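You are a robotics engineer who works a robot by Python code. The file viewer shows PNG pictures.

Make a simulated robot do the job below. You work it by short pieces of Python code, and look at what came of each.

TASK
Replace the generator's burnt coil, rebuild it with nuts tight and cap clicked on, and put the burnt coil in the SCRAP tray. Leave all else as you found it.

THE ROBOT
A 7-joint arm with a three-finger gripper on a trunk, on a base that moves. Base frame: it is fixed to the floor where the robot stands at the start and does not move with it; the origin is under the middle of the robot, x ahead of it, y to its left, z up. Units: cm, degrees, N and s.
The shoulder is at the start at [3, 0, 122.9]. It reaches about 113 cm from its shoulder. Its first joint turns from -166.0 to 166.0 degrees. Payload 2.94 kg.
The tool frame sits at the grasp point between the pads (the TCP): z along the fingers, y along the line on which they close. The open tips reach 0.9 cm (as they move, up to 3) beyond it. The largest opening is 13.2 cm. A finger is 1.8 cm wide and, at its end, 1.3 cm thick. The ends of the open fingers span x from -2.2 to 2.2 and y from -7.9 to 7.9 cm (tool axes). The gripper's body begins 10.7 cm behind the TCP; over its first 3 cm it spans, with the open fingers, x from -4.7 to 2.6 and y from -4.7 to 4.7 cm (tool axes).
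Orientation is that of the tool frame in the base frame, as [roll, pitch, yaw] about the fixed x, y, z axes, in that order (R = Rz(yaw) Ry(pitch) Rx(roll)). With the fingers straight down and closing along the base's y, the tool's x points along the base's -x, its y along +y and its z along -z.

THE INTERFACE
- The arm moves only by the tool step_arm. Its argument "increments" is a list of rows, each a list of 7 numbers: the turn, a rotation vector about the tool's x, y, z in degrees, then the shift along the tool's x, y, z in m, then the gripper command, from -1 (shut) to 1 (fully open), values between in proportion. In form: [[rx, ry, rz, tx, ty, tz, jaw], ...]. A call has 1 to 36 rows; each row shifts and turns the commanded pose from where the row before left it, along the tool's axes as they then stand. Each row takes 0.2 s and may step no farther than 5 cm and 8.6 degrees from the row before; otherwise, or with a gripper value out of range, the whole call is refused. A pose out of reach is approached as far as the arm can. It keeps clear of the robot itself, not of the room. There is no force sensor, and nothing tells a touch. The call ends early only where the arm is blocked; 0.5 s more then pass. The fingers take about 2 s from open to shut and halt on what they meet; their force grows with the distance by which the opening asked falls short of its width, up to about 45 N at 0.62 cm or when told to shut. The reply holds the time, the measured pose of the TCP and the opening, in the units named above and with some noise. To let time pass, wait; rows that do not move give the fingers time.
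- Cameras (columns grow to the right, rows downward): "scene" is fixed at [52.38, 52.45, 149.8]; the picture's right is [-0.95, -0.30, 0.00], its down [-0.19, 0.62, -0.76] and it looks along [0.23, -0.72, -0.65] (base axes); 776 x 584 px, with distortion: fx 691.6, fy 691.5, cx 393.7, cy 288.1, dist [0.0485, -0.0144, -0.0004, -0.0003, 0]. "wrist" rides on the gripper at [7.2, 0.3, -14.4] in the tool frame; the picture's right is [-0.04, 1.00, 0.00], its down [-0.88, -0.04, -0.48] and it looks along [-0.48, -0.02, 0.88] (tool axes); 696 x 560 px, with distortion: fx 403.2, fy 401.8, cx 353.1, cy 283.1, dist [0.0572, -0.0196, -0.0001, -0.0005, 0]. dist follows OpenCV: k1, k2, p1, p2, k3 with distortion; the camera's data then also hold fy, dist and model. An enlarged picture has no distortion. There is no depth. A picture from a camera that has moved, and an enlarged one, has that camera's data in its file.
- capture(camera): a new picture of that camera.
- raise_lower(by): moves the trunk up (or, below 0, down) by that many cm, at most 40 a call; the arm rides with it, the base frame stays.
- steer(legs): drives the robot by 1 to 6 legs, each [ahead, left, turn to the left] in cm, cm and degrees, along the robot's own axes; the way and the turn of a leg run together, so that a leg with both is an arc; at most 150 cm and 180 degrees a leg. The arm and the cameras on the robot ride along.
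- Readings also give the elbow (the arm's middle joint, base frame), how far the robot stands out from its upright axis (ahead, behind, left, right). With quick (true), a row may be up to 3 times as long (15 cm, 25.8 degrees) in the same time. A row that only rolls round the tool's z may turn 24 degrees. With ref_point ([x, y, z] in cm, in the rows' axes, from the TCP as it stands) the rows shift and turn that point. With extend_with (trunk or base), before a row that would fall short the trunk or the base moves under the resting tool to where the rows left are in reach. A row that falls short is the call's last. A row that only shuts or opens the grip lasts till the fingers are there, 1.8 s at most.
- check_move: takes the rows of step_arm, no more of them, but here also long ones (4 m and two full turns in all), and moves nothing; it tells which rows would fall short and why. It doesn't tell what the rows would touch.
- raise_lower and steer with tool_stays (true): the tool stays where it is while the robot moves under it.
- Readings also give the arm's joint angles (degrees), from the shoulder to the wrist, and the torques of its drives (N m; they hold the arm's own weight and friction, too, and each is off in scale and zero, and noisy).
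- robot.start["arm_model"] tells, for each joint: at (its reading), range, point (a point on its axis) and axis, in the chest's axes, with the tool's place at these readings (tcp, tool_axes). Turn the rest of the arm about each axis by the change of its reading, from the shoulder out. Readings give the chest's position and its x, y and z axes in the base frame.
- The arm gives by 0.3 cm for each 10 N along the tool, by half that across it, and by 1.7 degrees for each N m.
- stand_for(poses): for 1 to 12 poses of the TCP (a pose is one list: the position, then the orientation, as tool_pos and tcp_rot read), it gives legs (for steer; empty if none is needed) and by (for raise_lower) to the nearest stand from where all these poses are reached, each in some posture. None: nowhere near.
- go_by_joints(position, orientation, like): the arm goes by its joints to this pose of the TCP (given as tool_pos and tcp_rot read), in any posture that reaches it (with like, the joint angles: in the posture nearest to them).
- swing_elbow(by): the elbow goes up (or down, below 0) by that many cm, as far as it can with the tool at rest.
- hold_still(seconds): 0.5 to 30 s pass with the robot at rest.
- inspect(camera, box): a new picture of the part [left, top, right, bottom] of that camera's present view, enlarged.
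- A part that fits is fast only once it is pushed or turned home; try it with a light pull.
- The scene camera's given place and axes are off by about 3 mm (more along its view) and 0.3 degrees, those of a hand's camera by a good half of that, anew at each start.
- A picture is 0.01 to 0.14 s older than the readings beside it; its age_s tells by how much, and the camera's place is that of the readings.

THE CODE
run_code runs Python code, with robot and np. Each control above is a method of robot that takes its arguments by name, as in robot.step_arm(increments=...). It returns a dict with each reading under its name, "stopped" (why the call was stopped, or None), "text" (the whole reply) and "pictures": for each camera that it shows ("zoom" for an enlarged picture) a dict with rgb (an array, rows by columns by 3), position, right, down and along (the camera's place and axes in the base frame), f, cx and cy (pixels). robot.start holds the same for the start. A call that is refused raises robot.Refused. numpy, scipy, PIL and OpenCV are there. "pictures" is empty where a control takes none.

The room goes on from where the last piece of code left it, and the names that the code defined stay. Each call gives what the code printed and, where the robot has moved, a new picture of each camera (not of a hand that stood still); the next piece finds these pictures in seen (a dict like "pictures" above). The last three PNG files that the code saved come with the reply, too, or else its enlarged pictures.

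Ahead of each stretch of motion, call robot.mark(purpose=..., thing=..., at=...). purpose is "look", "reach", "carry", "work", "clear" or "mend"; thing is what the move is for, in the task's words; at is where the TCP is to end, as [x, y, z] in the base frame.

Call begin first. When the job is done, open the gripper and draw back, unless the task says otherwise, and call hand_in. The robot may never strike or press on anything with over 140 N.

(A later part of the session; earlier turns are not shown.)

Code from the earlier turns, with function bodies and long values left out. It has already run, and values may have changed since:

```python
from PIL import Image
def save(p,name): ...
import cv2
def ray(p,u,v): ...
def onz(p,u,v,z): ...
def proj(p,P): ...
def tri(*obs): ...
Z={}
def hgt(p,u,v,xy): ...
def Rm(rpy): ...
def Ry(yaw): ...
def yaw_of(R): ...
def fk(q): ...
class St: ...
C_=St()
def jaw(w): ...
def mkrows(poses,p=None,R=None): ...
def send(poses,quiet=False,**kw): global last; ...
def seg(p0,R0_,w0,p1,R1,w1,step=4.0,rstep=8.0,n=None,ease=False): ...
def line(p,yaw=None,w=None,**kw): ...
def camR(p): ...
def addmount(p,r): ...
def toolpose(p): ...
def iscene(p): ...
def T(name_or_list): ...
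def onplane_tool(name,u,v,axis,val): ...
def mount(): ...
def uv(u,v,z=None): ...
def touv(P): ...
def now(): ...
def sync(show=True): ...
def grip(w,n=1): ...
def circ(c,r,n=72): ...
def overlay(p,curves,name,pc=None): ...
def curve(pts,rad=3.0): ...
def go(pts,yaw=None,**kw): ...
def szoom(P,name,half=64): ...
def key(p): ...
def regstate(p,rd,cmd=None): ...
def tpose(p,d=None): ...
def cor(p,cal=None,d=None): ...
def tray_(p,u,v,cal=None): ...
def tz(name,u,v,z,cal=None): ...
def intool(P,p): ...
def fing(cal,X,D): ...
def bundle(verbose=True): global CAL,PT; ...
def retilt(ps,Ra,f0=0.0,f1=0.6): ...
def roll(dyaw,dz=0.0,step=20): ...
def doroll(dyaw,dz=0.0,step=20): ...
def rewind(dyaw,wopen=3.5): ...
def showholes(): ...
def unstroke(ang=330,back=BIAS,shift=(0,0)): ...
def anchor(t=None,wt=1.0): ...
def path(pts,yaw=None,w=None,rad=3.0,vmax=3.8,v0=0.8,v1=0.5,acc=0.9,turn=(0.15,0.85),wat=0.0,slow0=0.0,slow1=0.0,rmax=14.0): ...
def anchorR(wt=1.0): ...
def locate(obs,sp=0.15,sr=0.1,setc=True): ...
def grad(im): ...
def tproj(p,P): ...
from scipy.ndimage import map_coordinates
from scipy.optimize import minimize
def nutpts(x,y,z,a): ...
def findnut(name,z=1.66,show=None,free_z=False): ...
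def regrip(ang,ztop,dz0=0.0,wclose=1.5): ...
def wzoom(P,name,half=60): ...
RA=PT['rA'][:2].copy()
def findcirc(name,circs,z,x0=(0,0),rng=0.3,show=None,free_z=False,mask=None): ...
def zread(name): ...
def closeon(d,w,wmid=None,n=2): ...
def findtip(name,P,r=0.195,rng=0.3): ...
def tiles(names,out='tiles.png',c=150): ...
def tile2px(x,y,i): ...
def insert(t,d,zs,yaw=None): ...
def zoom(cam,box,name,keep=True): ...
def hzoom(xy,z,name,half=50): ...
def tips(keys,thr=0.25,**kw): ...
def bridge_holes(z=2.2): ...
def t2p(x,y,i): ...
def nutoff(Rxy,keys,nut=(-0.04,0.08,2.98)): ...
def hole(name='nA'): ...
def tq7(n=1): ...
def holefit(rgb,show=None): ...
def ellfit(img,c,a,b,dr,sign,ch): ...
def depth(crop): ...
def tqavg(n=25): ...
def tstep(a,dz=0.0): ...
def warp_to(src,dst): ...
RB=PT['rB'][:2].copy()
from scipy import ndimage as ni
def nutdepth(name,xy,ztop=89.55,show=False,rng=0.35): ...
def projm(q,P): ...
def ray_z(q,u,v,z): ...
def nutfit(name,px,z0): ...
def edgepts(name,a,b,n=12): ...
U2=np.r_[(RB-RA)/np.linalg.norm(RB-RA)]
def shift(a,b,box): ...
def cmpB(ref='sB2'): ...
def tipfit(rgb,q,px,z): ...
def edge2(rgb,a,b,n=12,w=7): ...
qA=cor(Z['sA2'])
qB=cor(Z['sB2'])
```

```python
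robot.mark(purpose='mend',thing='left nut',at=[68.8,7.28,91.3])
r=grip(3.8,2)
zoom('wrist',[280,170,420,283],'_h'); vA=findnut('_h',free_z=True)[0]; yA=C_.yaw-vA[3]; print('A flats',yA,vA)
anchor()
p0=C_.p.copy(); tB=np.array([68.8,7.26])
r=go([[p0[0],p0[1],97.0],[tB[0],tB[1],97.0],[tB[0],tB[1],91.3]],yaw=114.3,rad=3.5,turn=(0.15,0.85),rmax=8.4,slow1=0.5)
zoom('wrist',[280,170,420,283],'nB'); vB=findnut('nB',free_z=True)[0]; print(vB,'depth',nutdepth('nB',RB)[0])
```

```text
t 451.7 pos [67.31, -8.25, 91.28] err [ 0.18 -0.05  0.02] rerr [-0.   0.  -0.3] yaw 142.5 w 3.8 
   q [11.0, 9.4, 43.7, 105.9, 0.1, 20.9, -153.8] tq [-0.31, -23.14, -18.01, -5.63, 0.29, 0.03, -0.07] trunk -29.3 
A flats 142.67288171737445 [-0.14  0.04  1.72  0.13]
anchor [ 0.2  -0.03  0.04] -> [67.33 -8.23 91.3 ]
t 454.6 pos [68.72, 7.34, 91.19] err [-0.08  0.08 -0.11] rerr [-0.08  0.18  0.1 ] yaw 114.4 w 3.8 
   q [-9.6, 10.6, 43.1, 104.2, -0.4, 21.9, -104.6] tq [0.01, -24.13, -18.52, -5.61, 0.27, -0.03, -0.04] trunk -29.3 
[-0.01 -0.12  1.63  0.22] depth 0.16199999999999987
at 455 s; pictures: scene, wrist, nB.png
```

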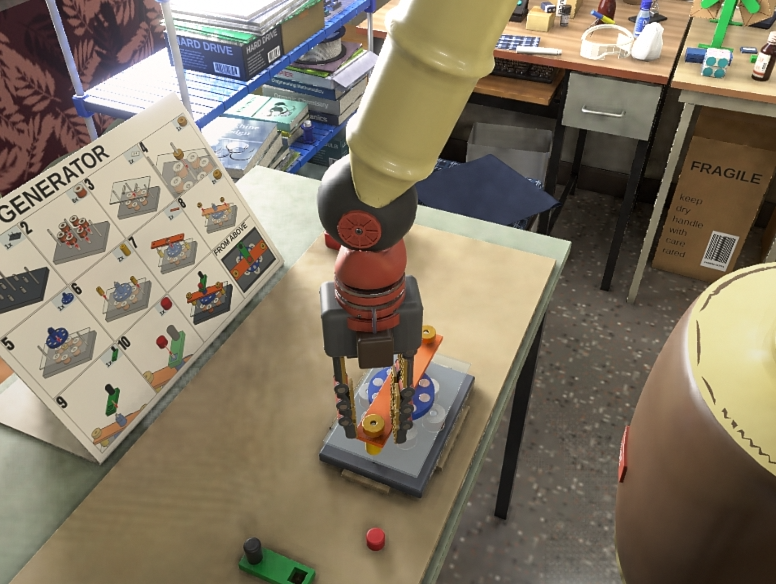

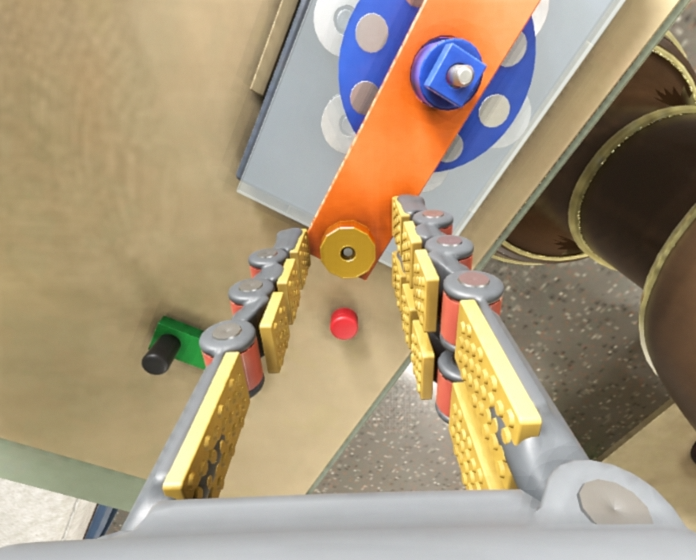

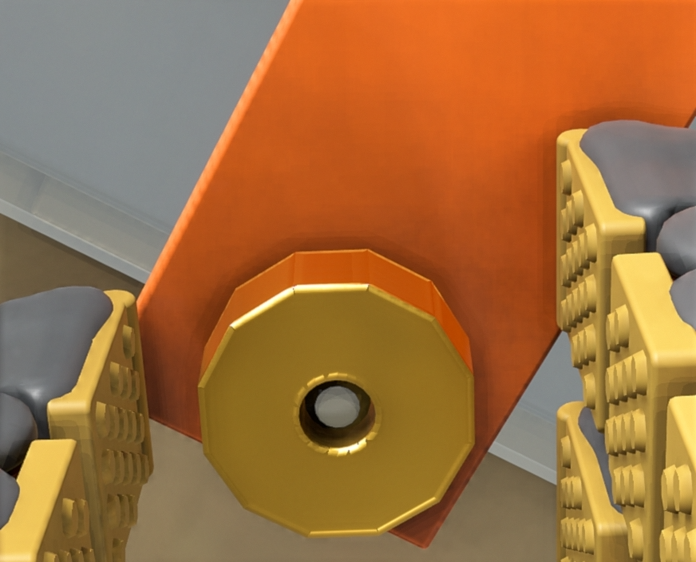

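```python
r=closeon([-0.01,-0.14,-0.03],1.5,3.0)
zoom('wrist',[280,170,420,283],'_h'); print(findnut('_h',free_z=True))
robot.mark(purpose='work',thing='left nut',at=[68.8,7.28,91.28])
o=tstep(-9,0.0)
```

```text
t 456.0 pos [68.8, 7.38, 91.38] err [-0.12  0.05  0.05] rerr [-0.18 -0.08  0.1 ] yaw 114.4 w 2.29 
   q [-9.6, 10.7, 43.1, 104.0, -0.3, 21.9, -104.5] tq [0.7, -23.82, -18.58, -6.55, 0.07, -0.44, -0.03] trunk -29.3 
(array([ 0.05,  0.04,  1.69, -0.7 ]), np.float64(0.4850941300392151))
yaw 105.3 lag 0.50 tq7 0.05 w 2.29 nut [-0.02  0.07  1.68 -8.  ] depth [-0.13  7.38] pos [68.92, 7.35, 91.29] tq [0.09, -23.0, -18.23, -6.32, 0.5, -0.02, 0.05]
at 457 s; pictures: scene, wrist, 867_zoom.png, 869_zoom.png
```

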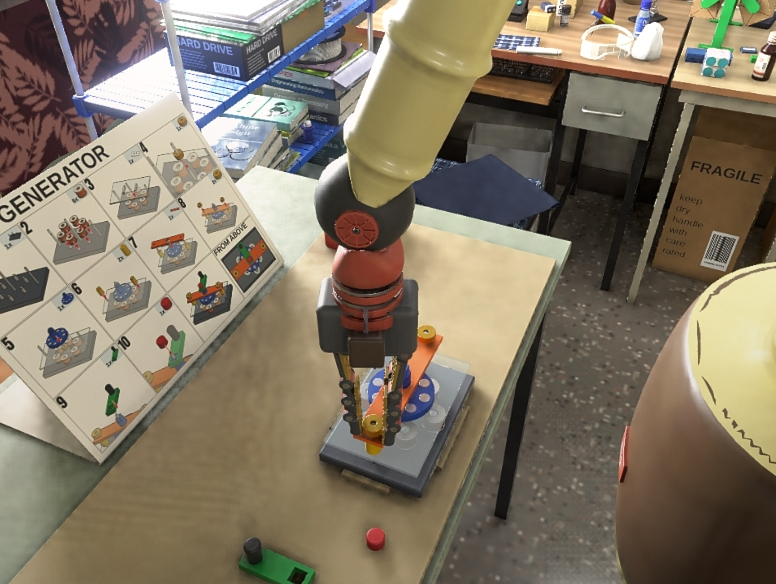

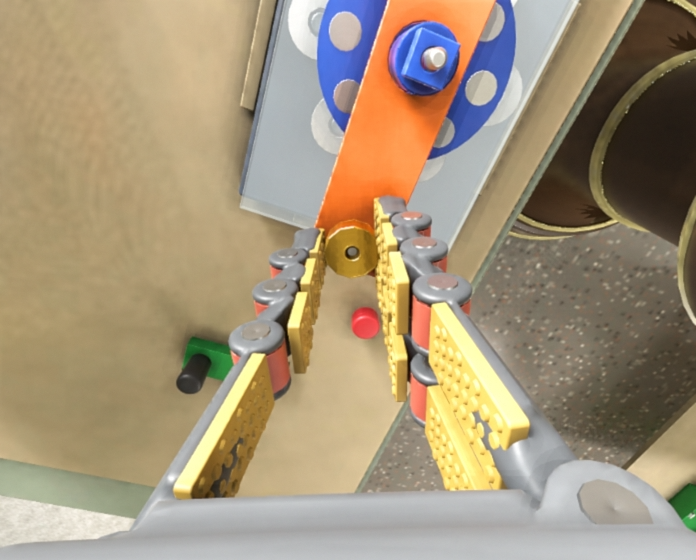

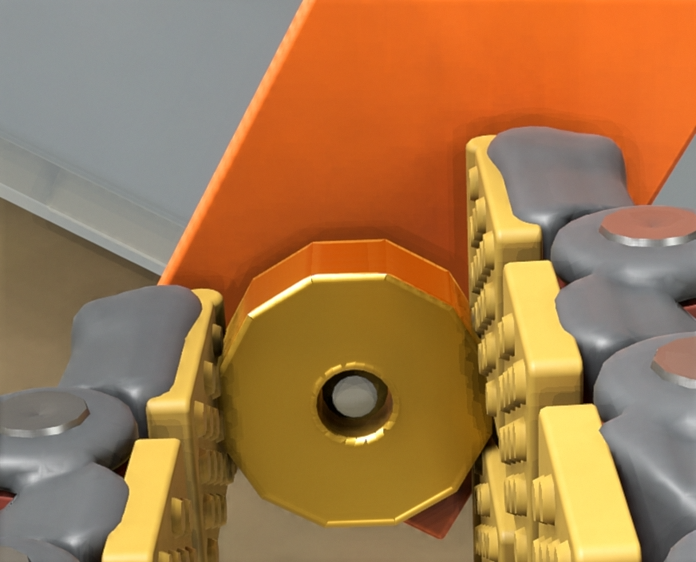

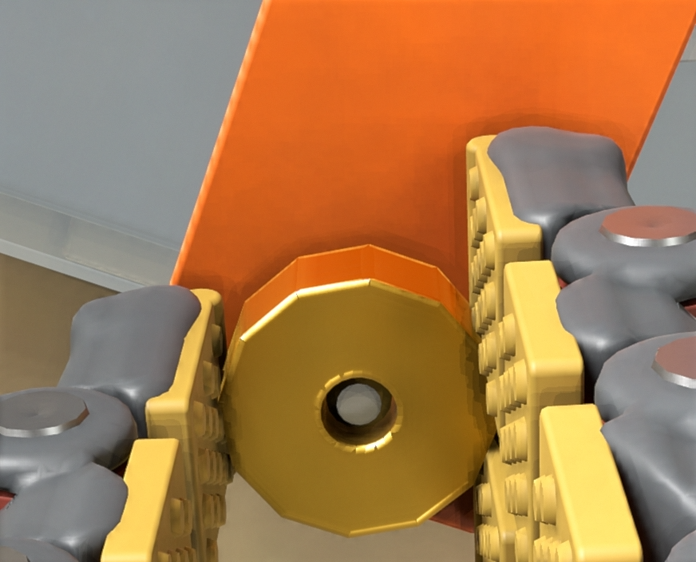

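```python
robot.mark(purpose='mend',thing='left nut',at=[68.8,7.28,91.3])
o=tstep(21,0.0)
```

```text
yaw 126.3 lag -0.60 tq7 -0.40 w 2.30 nut [0.07 0.   1.68 8.05] depth [-0.1  7.4] pos [68.7, 7.5, 91.21] tq [-0.1, -24.8, -20.11, -8.0, -0.09, -0.57, -0.4]
at 457 s; pictures: scene, wrist, 872_zoom.png
```

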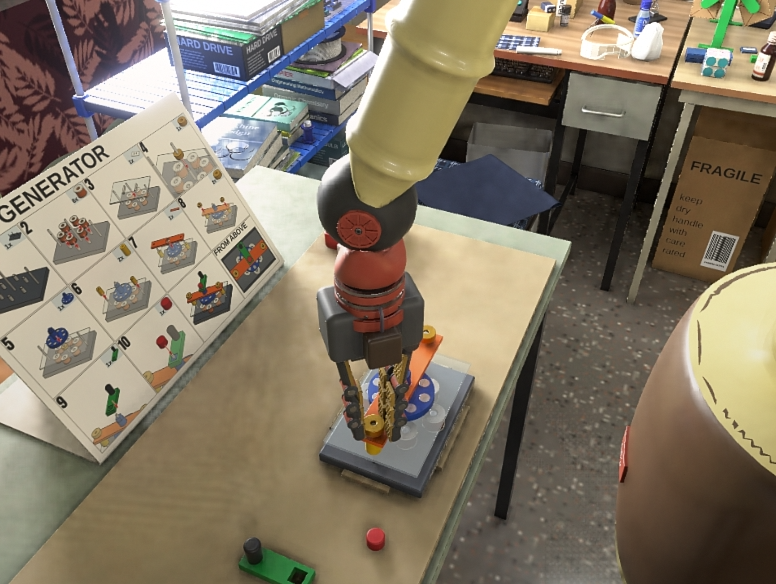

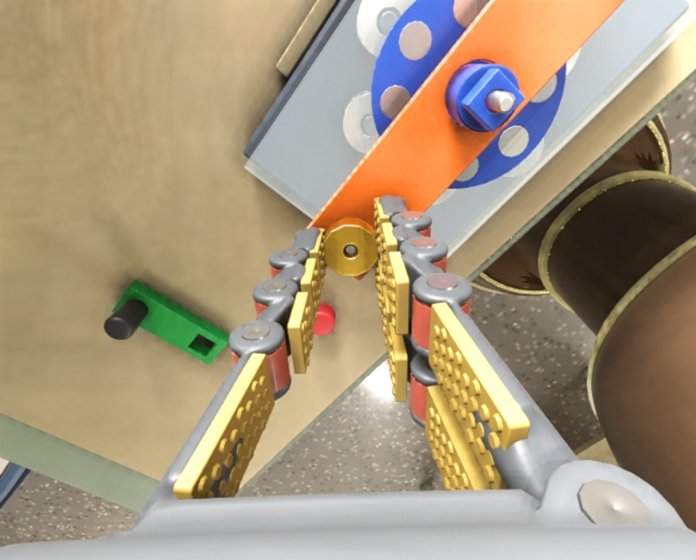

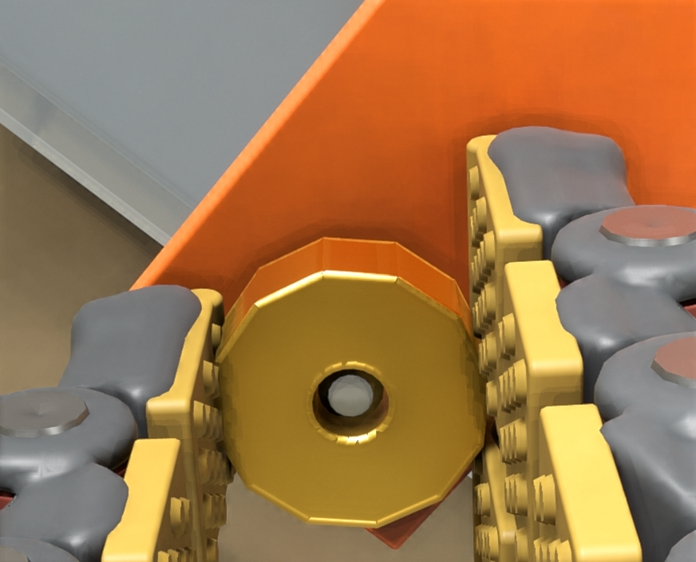

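```python
print(nutfit('_h',(350,402),89.6)[2])
o=tstep(18,0.0)
print(nutfit('_h',(350,402),89.6)[2])
```

```text
29.454739321024224
yaw 144.3 lag -0.20 tq7 -0.23 w 2.30 nut [0.07 0.   1.67 8.37] depth [-0.    7.68] pos [68.68, 7.47, 91.21] tq [0.01, -25.44, -19.88, -7.89, 0.17, -0.8, -0.23]
17.458960678518768
at 458 s; pictures: scene, wrist, 875_zoom.png
```

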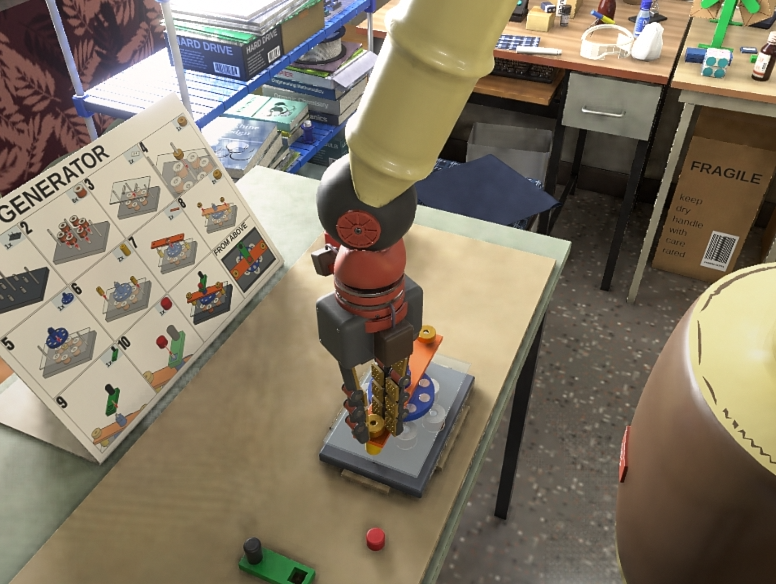

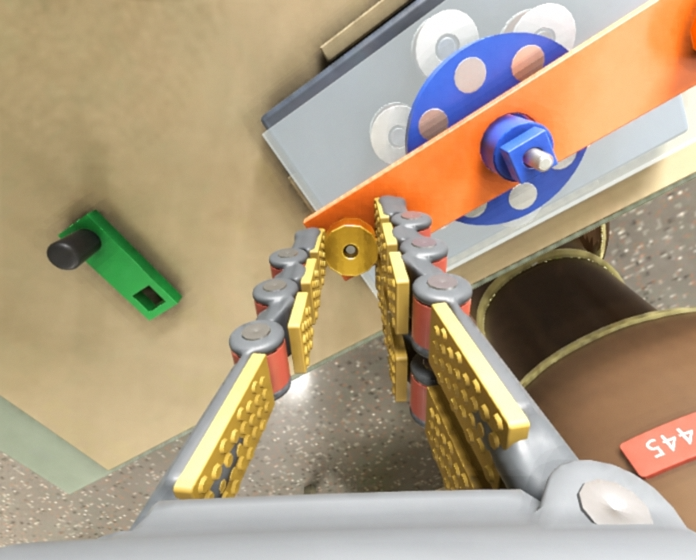

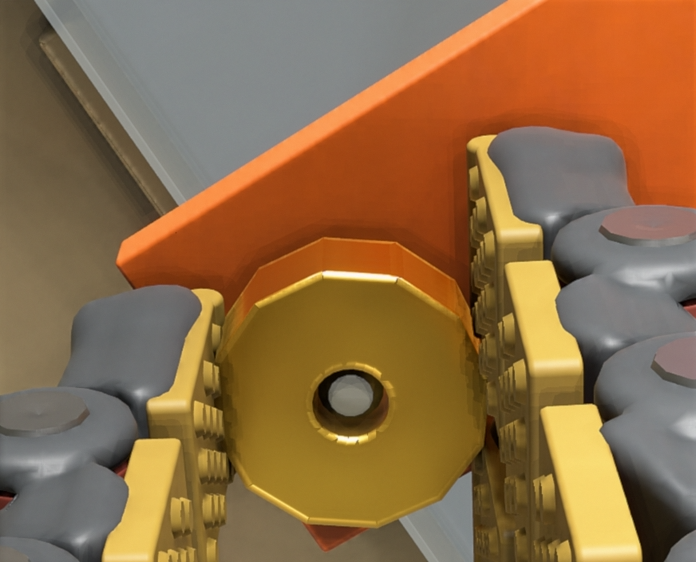

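```python
o=tstep(34,0.015)
cmpB()
Image.fromarray(np.hstack([Z['sB2']['rgb'],Z['_sB3']['rgb']])).save('cmp2.png')
```

```text
yaw 178.3 lag -0.10 tq7 -0.13 w 2.30 nut [0.08 0.   1.63 6.61] depth [0.02 9.19] pos [68.63, 7.31, 91.28] tq [-1.59, -23.82, -19.99, -7.84, 0.52, -0.81, -0.13]
nutB [0.48 0.52]; bridge L [-0.2  -0.62]; bridge R [-0.25 -0.  ]; spacer [-0.71  1.95]; coil [-0.88  0.65]; rotor [1.   1.25]; plate [0.  2.3];
at 459 s; pictures: scene, wrist, cmp2.png
```

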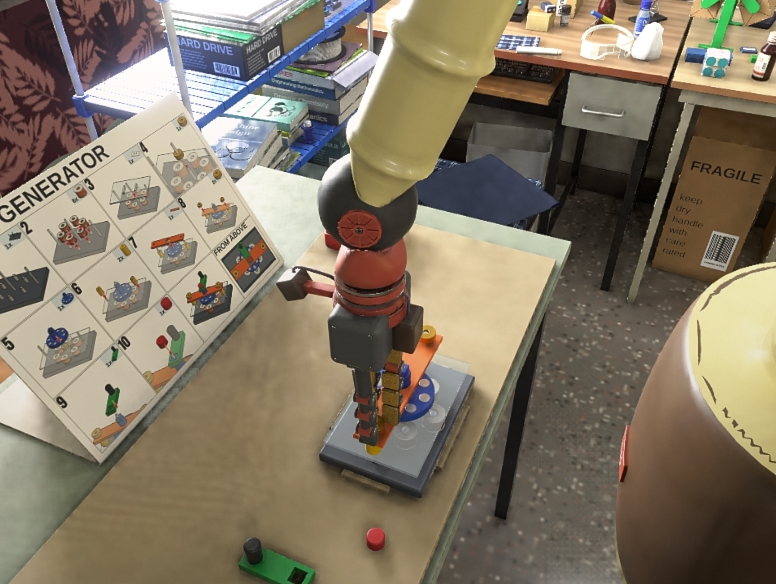

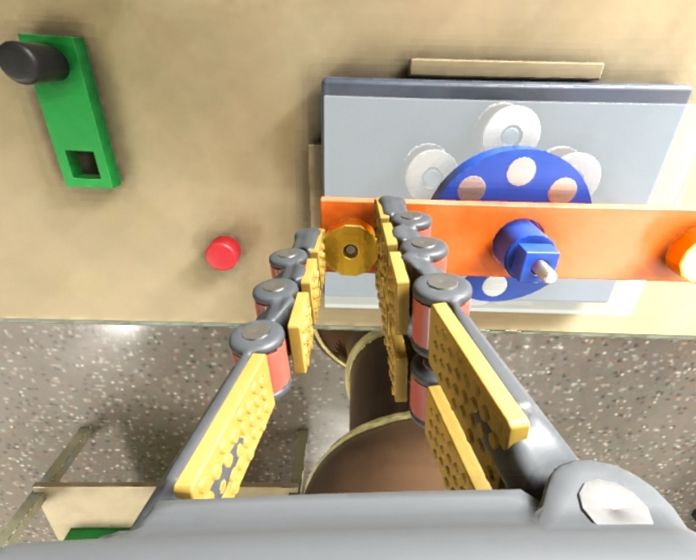

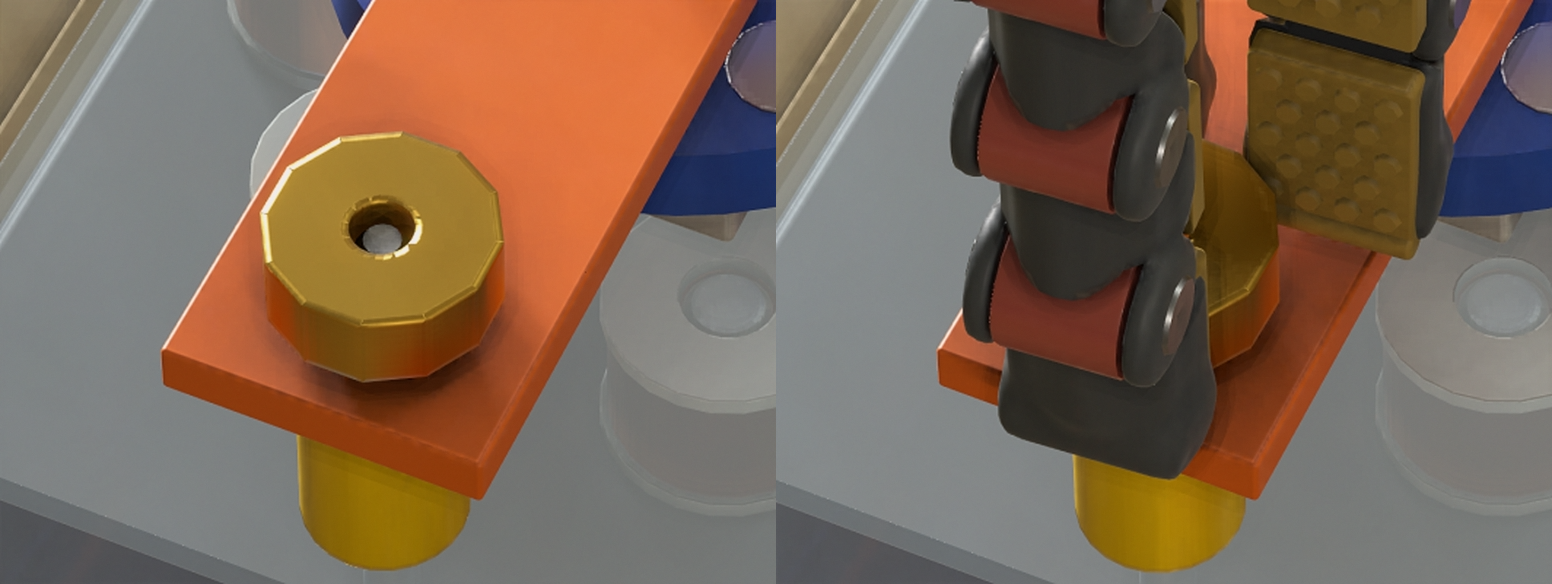

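```python
regrip(-96.6,89.64)
o=tstep(45,0.012)
cmpB()
Image.fromarray(np.hstack([Z['sB2']['rgb'],Z['_sB3']['rgb']])).save('cmp2.png')
```

```text
regrip: nut in tool [ 0.09  0.01  1.61 -1.81] zr 1.57 zf 1.66 score 0.49
yaw 126.7 lag -0.20 tq7 -0.07 w 2.35 nut [ 0.02  0.06  1.69 -2.12] depth [-0.13  8.73] pos [68.7, 7.37, 91.34] tq [1.39, -24.15, -18.8, -6.22, 0.06, 0.03, -0.07]
nutB [-0.38 -1.16]; bridge L [0.59 0.91]; bridge R [-2.93  5.69]; spacer [-0.5   2.04]; coil [1.   0.82]; rotor [1.   1.77]; plate [0.   2.37];
at 464 s; pictures: scene, wrist, no.png, cmp2.png
```

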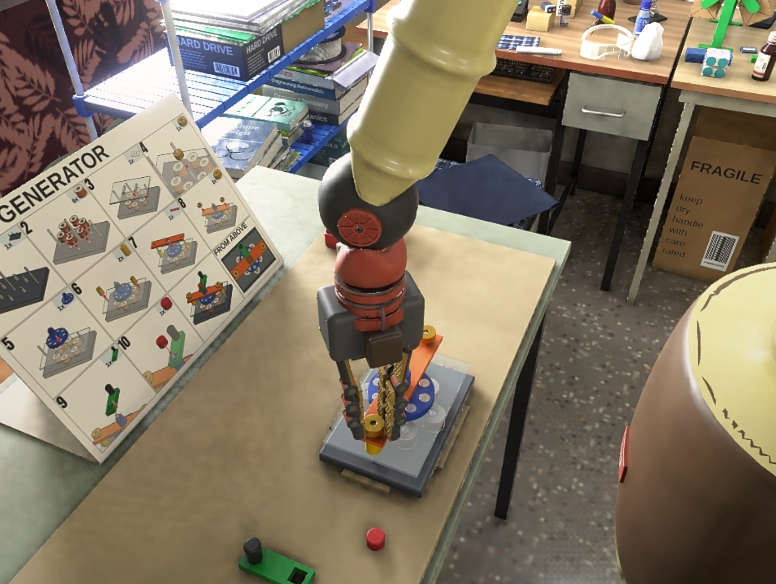

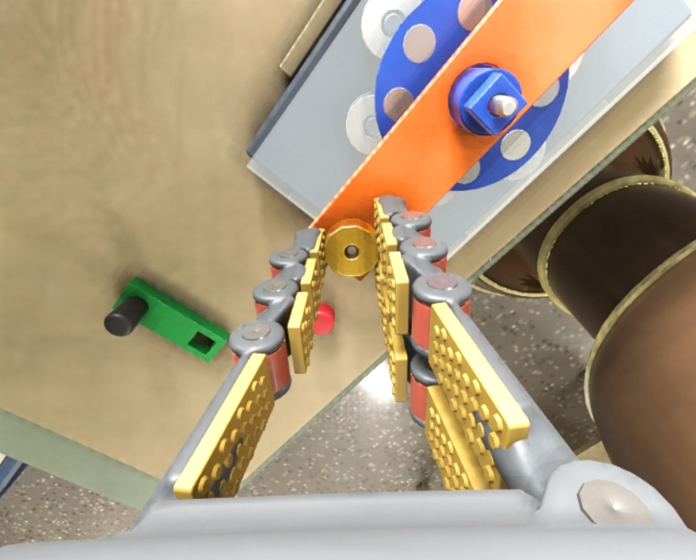

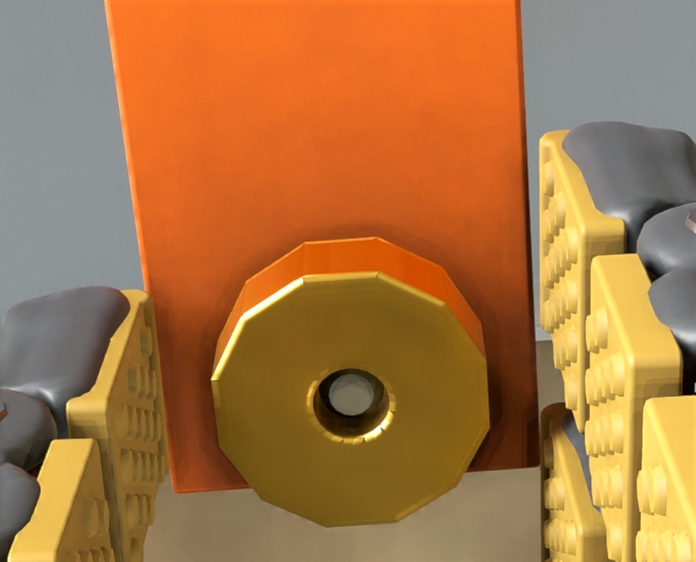

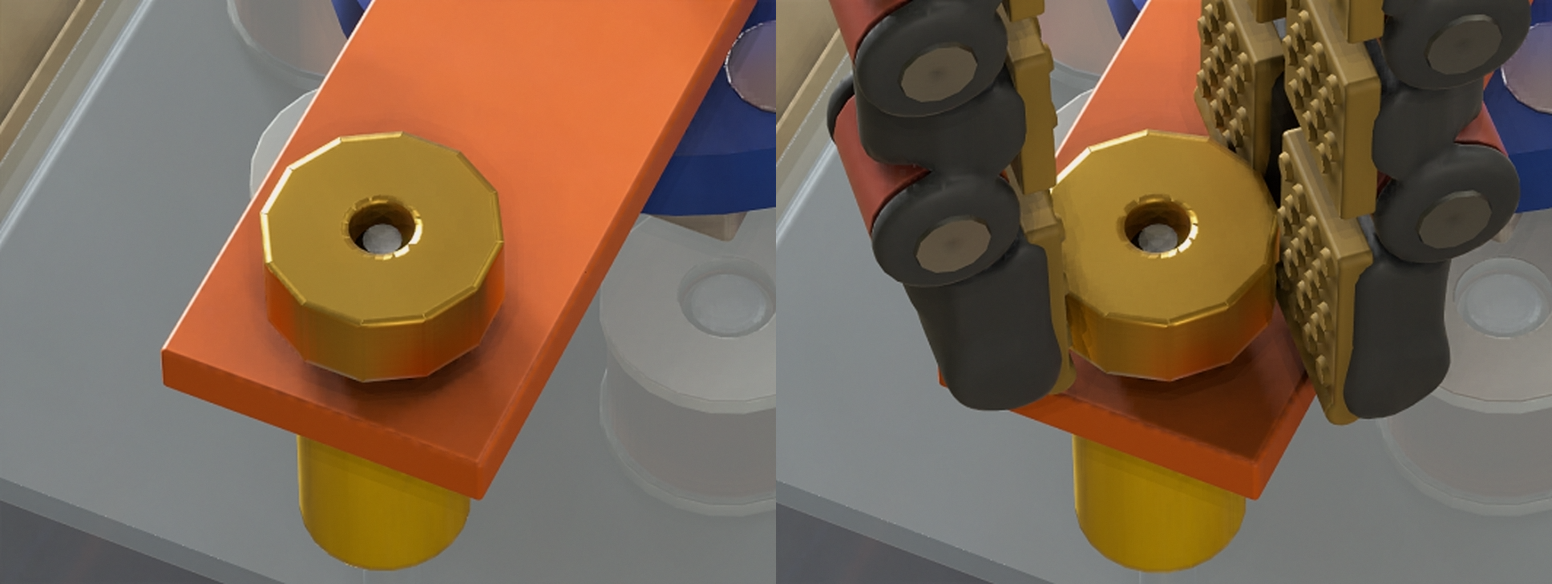

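```python
def bedge(name):
    a=Z[name]['rgb']
    return [edge2(a,(250,416),(292,431),w=6)[:,1].mean().round(2), edge2(a,(320,441),(455,489),w=6)[:,1].mean().round(2), edge2(a,(495,478),(520,432),w=8)[:,1].mean().round(2)]
print(bedge('sB2'),bedge('_sB3'))
```

```text
[np.float64(424.4), np.float64(466.94), np.float64(452.21)] [np.float64(424.08), np.float64(466.8), np.float64(452.28)]
at 464 s; pictures: none, as the robot has not moved
```

```python
szoom(np.r_[RA,88.8],'sA3',32); szoom(np.r_[RB,88.6],'sB3',36)
def Smeas(lab,ka,kb,pa=(388,250),pb=(382,239)):
    a=warp_to(Z[ka],Z['sA2']); b=warp_to(Z[kb],Z['sB2'])
    ta=tipfit(a,qA,pa,89.44); tb=tipfit(b,qB,pb,89.44)
    Ea=edge2(a,(517,271),(568,286)); Eb=edge2(b,(250,416),(292,431),w=6)
    ea=np.mean([-(ray_z(qA,u,v,88.25)[:2]-ta)@U2 for u,v in Ea]); eb=np.mean([(ray_z(qB,u,v,87.65)[:2]-tb)@U2 for u,v in Eb])
    print(lab,'tips',ta.round(3),tb.round(3),'dist %.3f'%np.linalg.norm(tb-ta),'eA %.3f eB %.3f sum %.3f'%(ea,eb,ea+eb),'bridge len %.3f'%(ea+eb+(tb-ta)@U2))
Smeas('orig','g1','g2',(387,245),(376,231)); Smeas('before','sA2','sB2'); Smeas('now','sA3','sB3')
```

```text
orig tips [67.17 -8.25] [68.88  7.2 ] dist 15.542 eA 1.377 eB 1.339 sum 2.716 bridge len 18.257
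before tips [67.13 -8.18] [68.78  7.28] dist 15.548 eA 1.361 eB 1.312 sum 2.673 bridge len 18.221
now tips [67.14 -8.18] [68.79  7.26] dist 15.531 eA 1.399 eB 1.321 sum 2.721 bridge len 18.252
at 464 s; pictures: sA3.png, sB3.png
```

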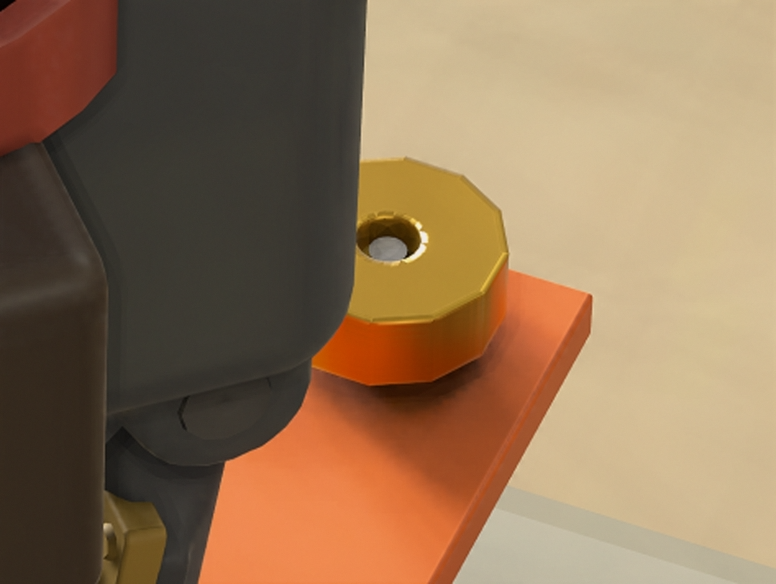

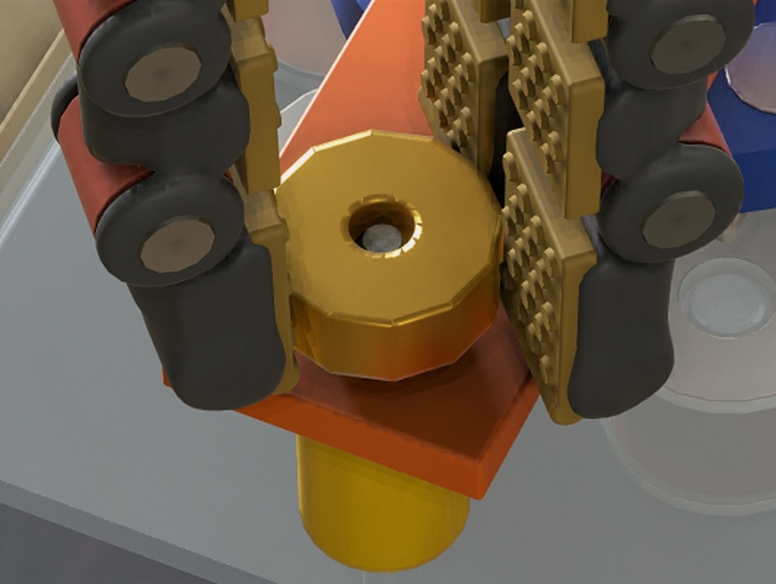

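```python
robot.mark(purpose='work',thing='left nut',at=[68.8,7.28,91.28])
y0=C_.yaw
o=tstep(-60,-0.03); a0=o[2]; slip=0; prev=a0
for k in range(20):
    o=tstep(-12,-0.003)
    da=(o[2]-prev+15)%30-15; prev=o[2]; slip+=da
    if da<-9 or C_.yaw<-145: break
print('turned',y0-C_.yaw,'slip',slip, 'depth',nutdepth('_h',RB)[0])
szoom(np.r_[RB,88.6],'sB3',36); print(bedge('sB3'))
```

```text
yaw 66.7 lag -0.20 tq7 -0.09 w 2.35 nut [0.02 0.05 1.69 0.  ] depth [-0.21  8.42] pos [68.77, 7.33, 91.33] tq [1.19, -24.44, -18.03, -5.27, 0.0, 0.32, -0.09]
yaw 54.7 lag 0.00 tq7 -0.08 w 2.35 nut [ 0.01  0.05  1.7  -0.08] depth [-0.12  8.46] pos [68.77, 7.32, 91.32] tq [-1.0, -23.69, -17.62, -4.85, 0.53, 0.77, -0.08]
yaw 42.7 lag 0.50 tq7 -0.03 w 2.35 nut [ 0.    0.05  1.71 -1.5 ] depth [-0.17  8.3 ] pos [68.78, 7.31, 91.32] tq [-1.41, -23.38, -17.6, -4.94, 0.8, 0.74, -0.03]
yaw 30.7 lag 0.60 tq7 0.09 w 2.35 nut [ 0.01  0.05  1.68 -3.14] depth [-0.3   8.23] pos [69.02, 7.21, 91.43] tq [-1.57, -24.29, -17.56, -4.64, 0.88, 0.64, 0.09]
yaw 18.7 lag 0.40 tq7 0.14 w 2.35 nut [ -0.04   0.09   1.67 -11.82] depth [-6.71  9.43] pos [68.79, 7.25, 91.31] tq [-1.41, -23.85, -18.99, -6.25, 0.76, 0.25, 0.14]
yaw 6.7 lag 0.30 tq7 0.15 w 2.35 nut [-0.11  0.07  1.71  2.96] depth [-0.46  8.62] pos [68.79, 7.3, 91.5] tq [-0.85, -24.18, -19.18, -6.59, 0.55, -0.02, 0.15]
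yaw -5.3 lag 0.40 tq7 0.15 w 2.29 nut [-0.16  0.01  1.69 -4.19] depth [-2.39 11.11] pos [68.65, 7.31, 91.28] tq [0.31, -24.85, -19.66, -7.76, 0.5, -0.77, 0.15]
yaw -17.3 lag 0.60 tq7 0.35 w 2.31 nut [-0.17  0.    1.71 -8.7 ] depth [-1.92 13.1 ] pos [68.66, 7.34, 91.28] tq [-0.04, -25.0, -19.89, -7.83, 0.57, -0.78, 0.35]
yaw -29.3 lag 1.20 tq7 0.38 w 2.39 nut [ -0.19  -0.     1.72 -10.28] depth [-0.26  8.81] pos [68.75, 7.46, 91.38] tq [1.02, -25.16, -19.9, -7.57, 1.06, -0.62, 0.38]
yaw -41.3 lag 0.20 tq7 0.14 w 2.31 nut [-0.02  0.08  1.73  9.07] depth [-0.04  8.61] pos [68.85, 7.23, 91.27] tq [-1.04, -24.82, -20.26, -7.54, 0.93, -0.46, 0.14]
turned 168.0 slip -20.932458573774813 depth 0.18199999999999983
[np.float64(423.59), np.float64(467.62), np.float64(450.99)]
at 470 s; pictures: scene, wrist, sB3.png
```

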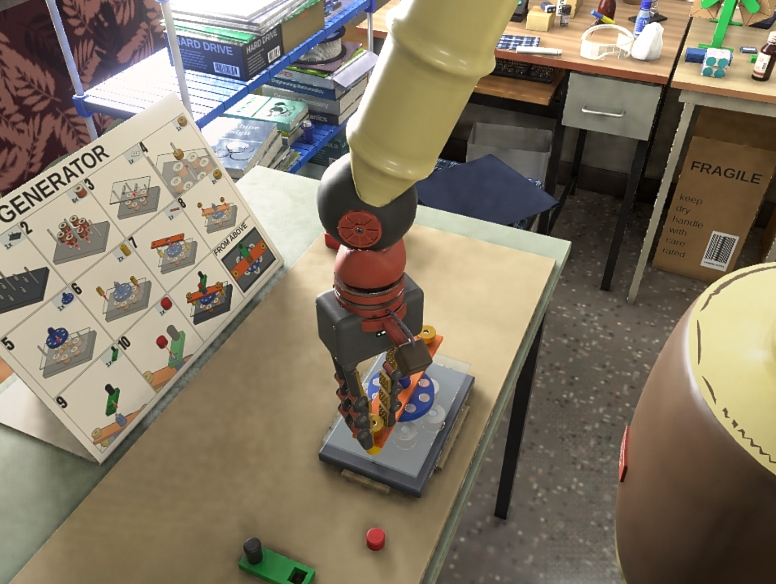

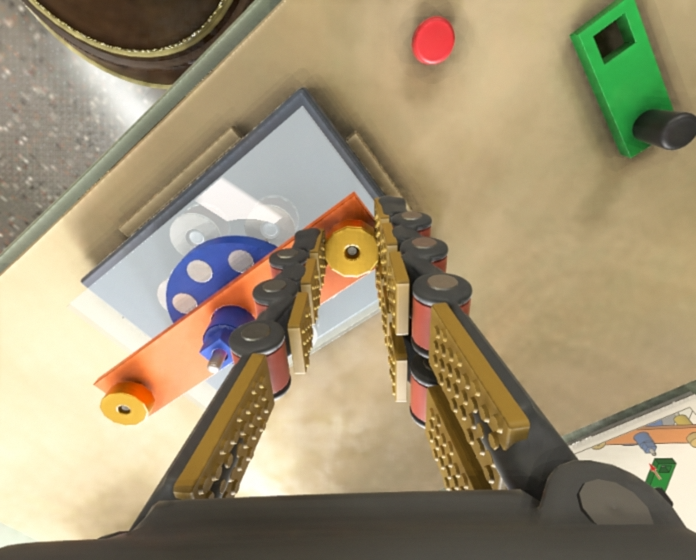

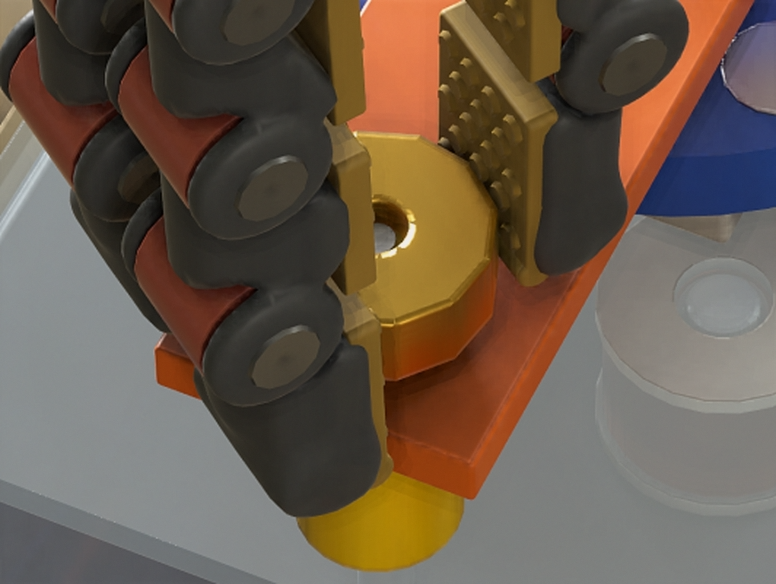

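```python
pn=szoom(uv(1.0,-4.0,84.3),'_coils',42)
ims=[]
for k in ['g2','sbc','sf']:
    ims.append(warp_to(Z[k],pn))
ims.append(pn['rgb'])
Image.fromarray(np.vstack([np.hstack(ims[:2]),np.hstack(ims[2:])])).save('cmp2.png')
```

```text
at 470 s; pictures: cmp2.png
```

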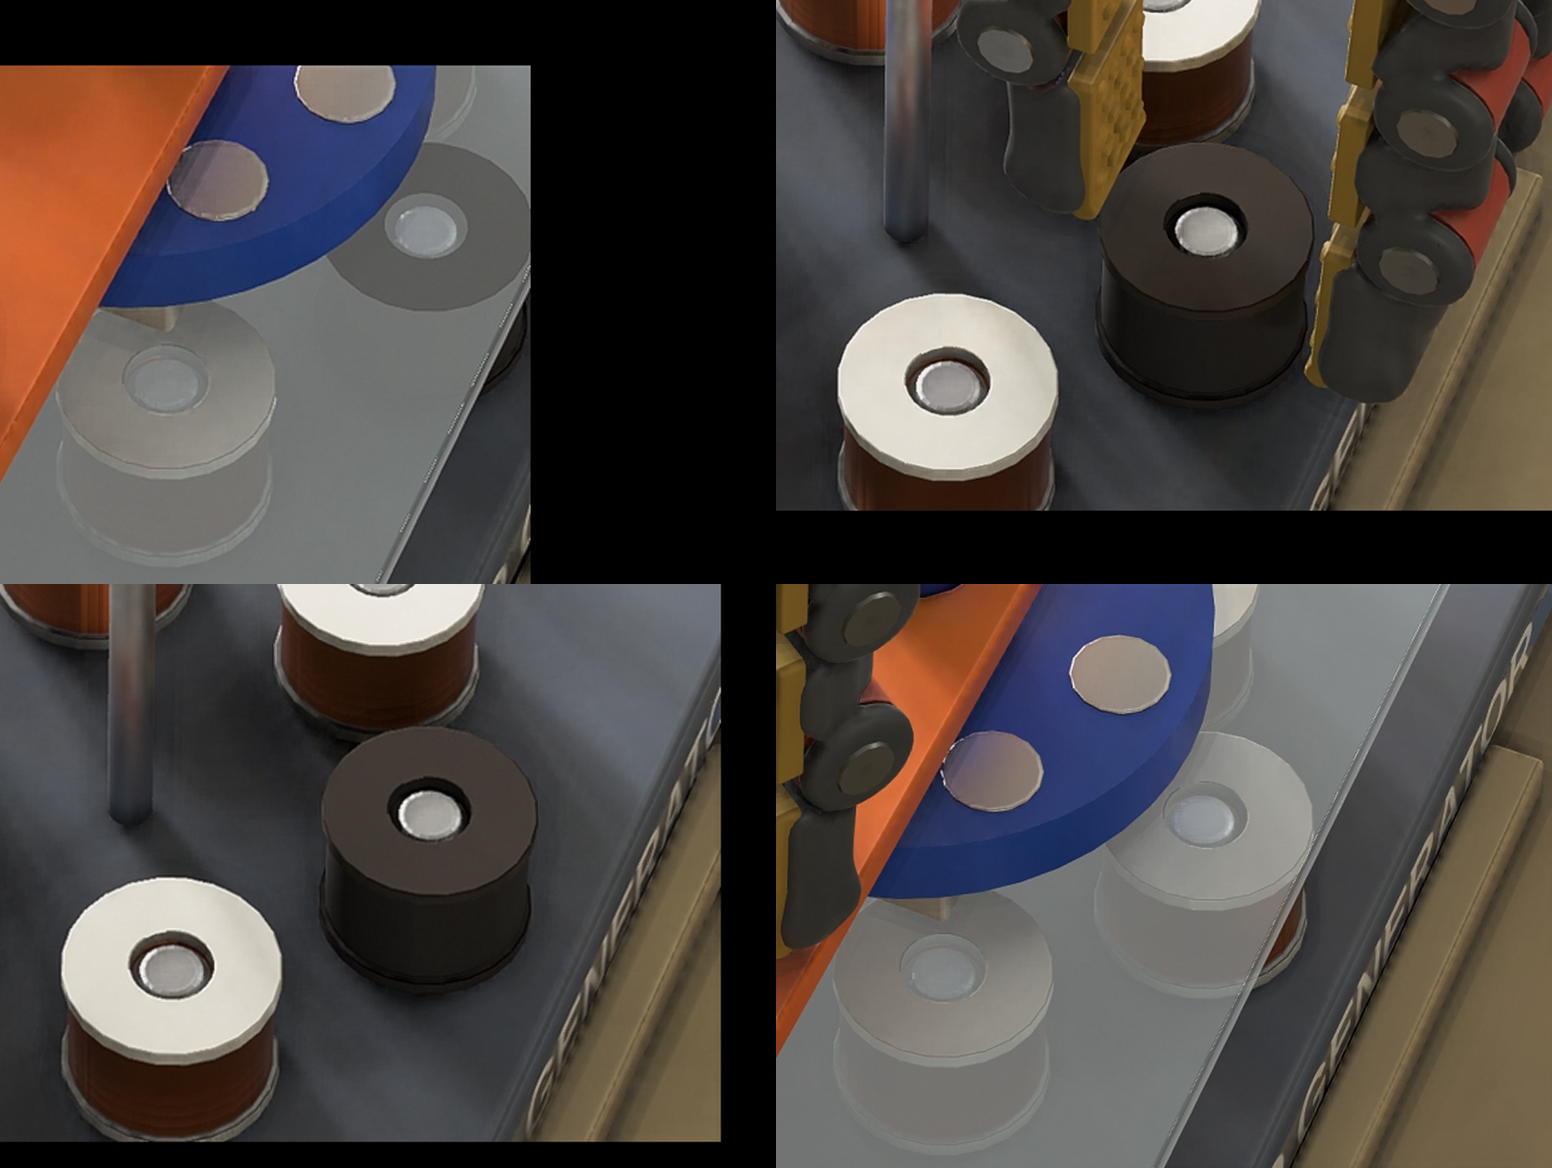

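```python
robot.mark(purpose='clear',thing='left nut',at=[68.8,7.28,96.0])
r=grip(3.8,2)
zoom('wrist',[280,170,420,283],'_h'); vB=findnut('_h',free_z=True)[0]; print('B',vB,'flats',C_.yaw-vB[3],'depth',nutdepth('_h',RB)[0])
anchor()
robot.mark(purpose='reach',thing='right nut',at=[67.16,-8.2,91.28])
p0=C_.p.copy(); tA=np.array([67.16,-8.2])
r=go([[p0[0],p0[1],97.0],[tA[0],tA[1],97.0],[tA[0],tA[1],91.3]],yaw=52.5,rad=3.5,turn=(0.1,0.85),rmax=8.4,slow1=0.5)
zoom('wrist',[280,170,420,283],'nA'); vA=findnut('nA',free_z=True)[0]; print(vA,'depth',nutdepth('nA',RA)[0])
szoom(np.r_[RA,88.8],'_sA4',32); szoom(np.r_[RB,88.6],'sB4',36); print(bedge('sB4'))
```

```text
t 471.4 pos [68.93, 7.39, 91.35] err [0.13 0.13 0.07] rerr [-0.08  0.07  0.2 ] yaw -41.1 w 3.81 
   q [-9.5, 10.4, 43.5, 103.7, 0.2, 22.1, 50.4] tq [-0.4, -23.34, -18.38, -6.29, 0.24, 0.02, -0.07] trunk -29.3 
B [-0.1  -0.05  1.72  7.3 ] flats -48.59754695906078 depth 0.17799999999999985
anchor [0.07 0.05 0.07] -> [68.87  7.31 91.34]
t 475.3 pos [67.12, -8.3, 91.33] err [-0.04 -0.1   0.03] rerr [0.06 0.08 0.1 ] yaw 52.6 w 3.81 
   q [11.2, 8.9, 44.2, 105.8, 0.4, 21.0, -64.2] tq [0.02, -23.66, -18.14, -5.48, 0.34, -0.07, -0.02] trunk -29.3 
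[-0.15  0.04  1.72  0.64] depth 0.16199999999999987
[np.float64(425.66), np.float64(468.99), np.float64(451.75)]
at 475 s; pictures: scene, wrist, nA.png, sB4.png
```

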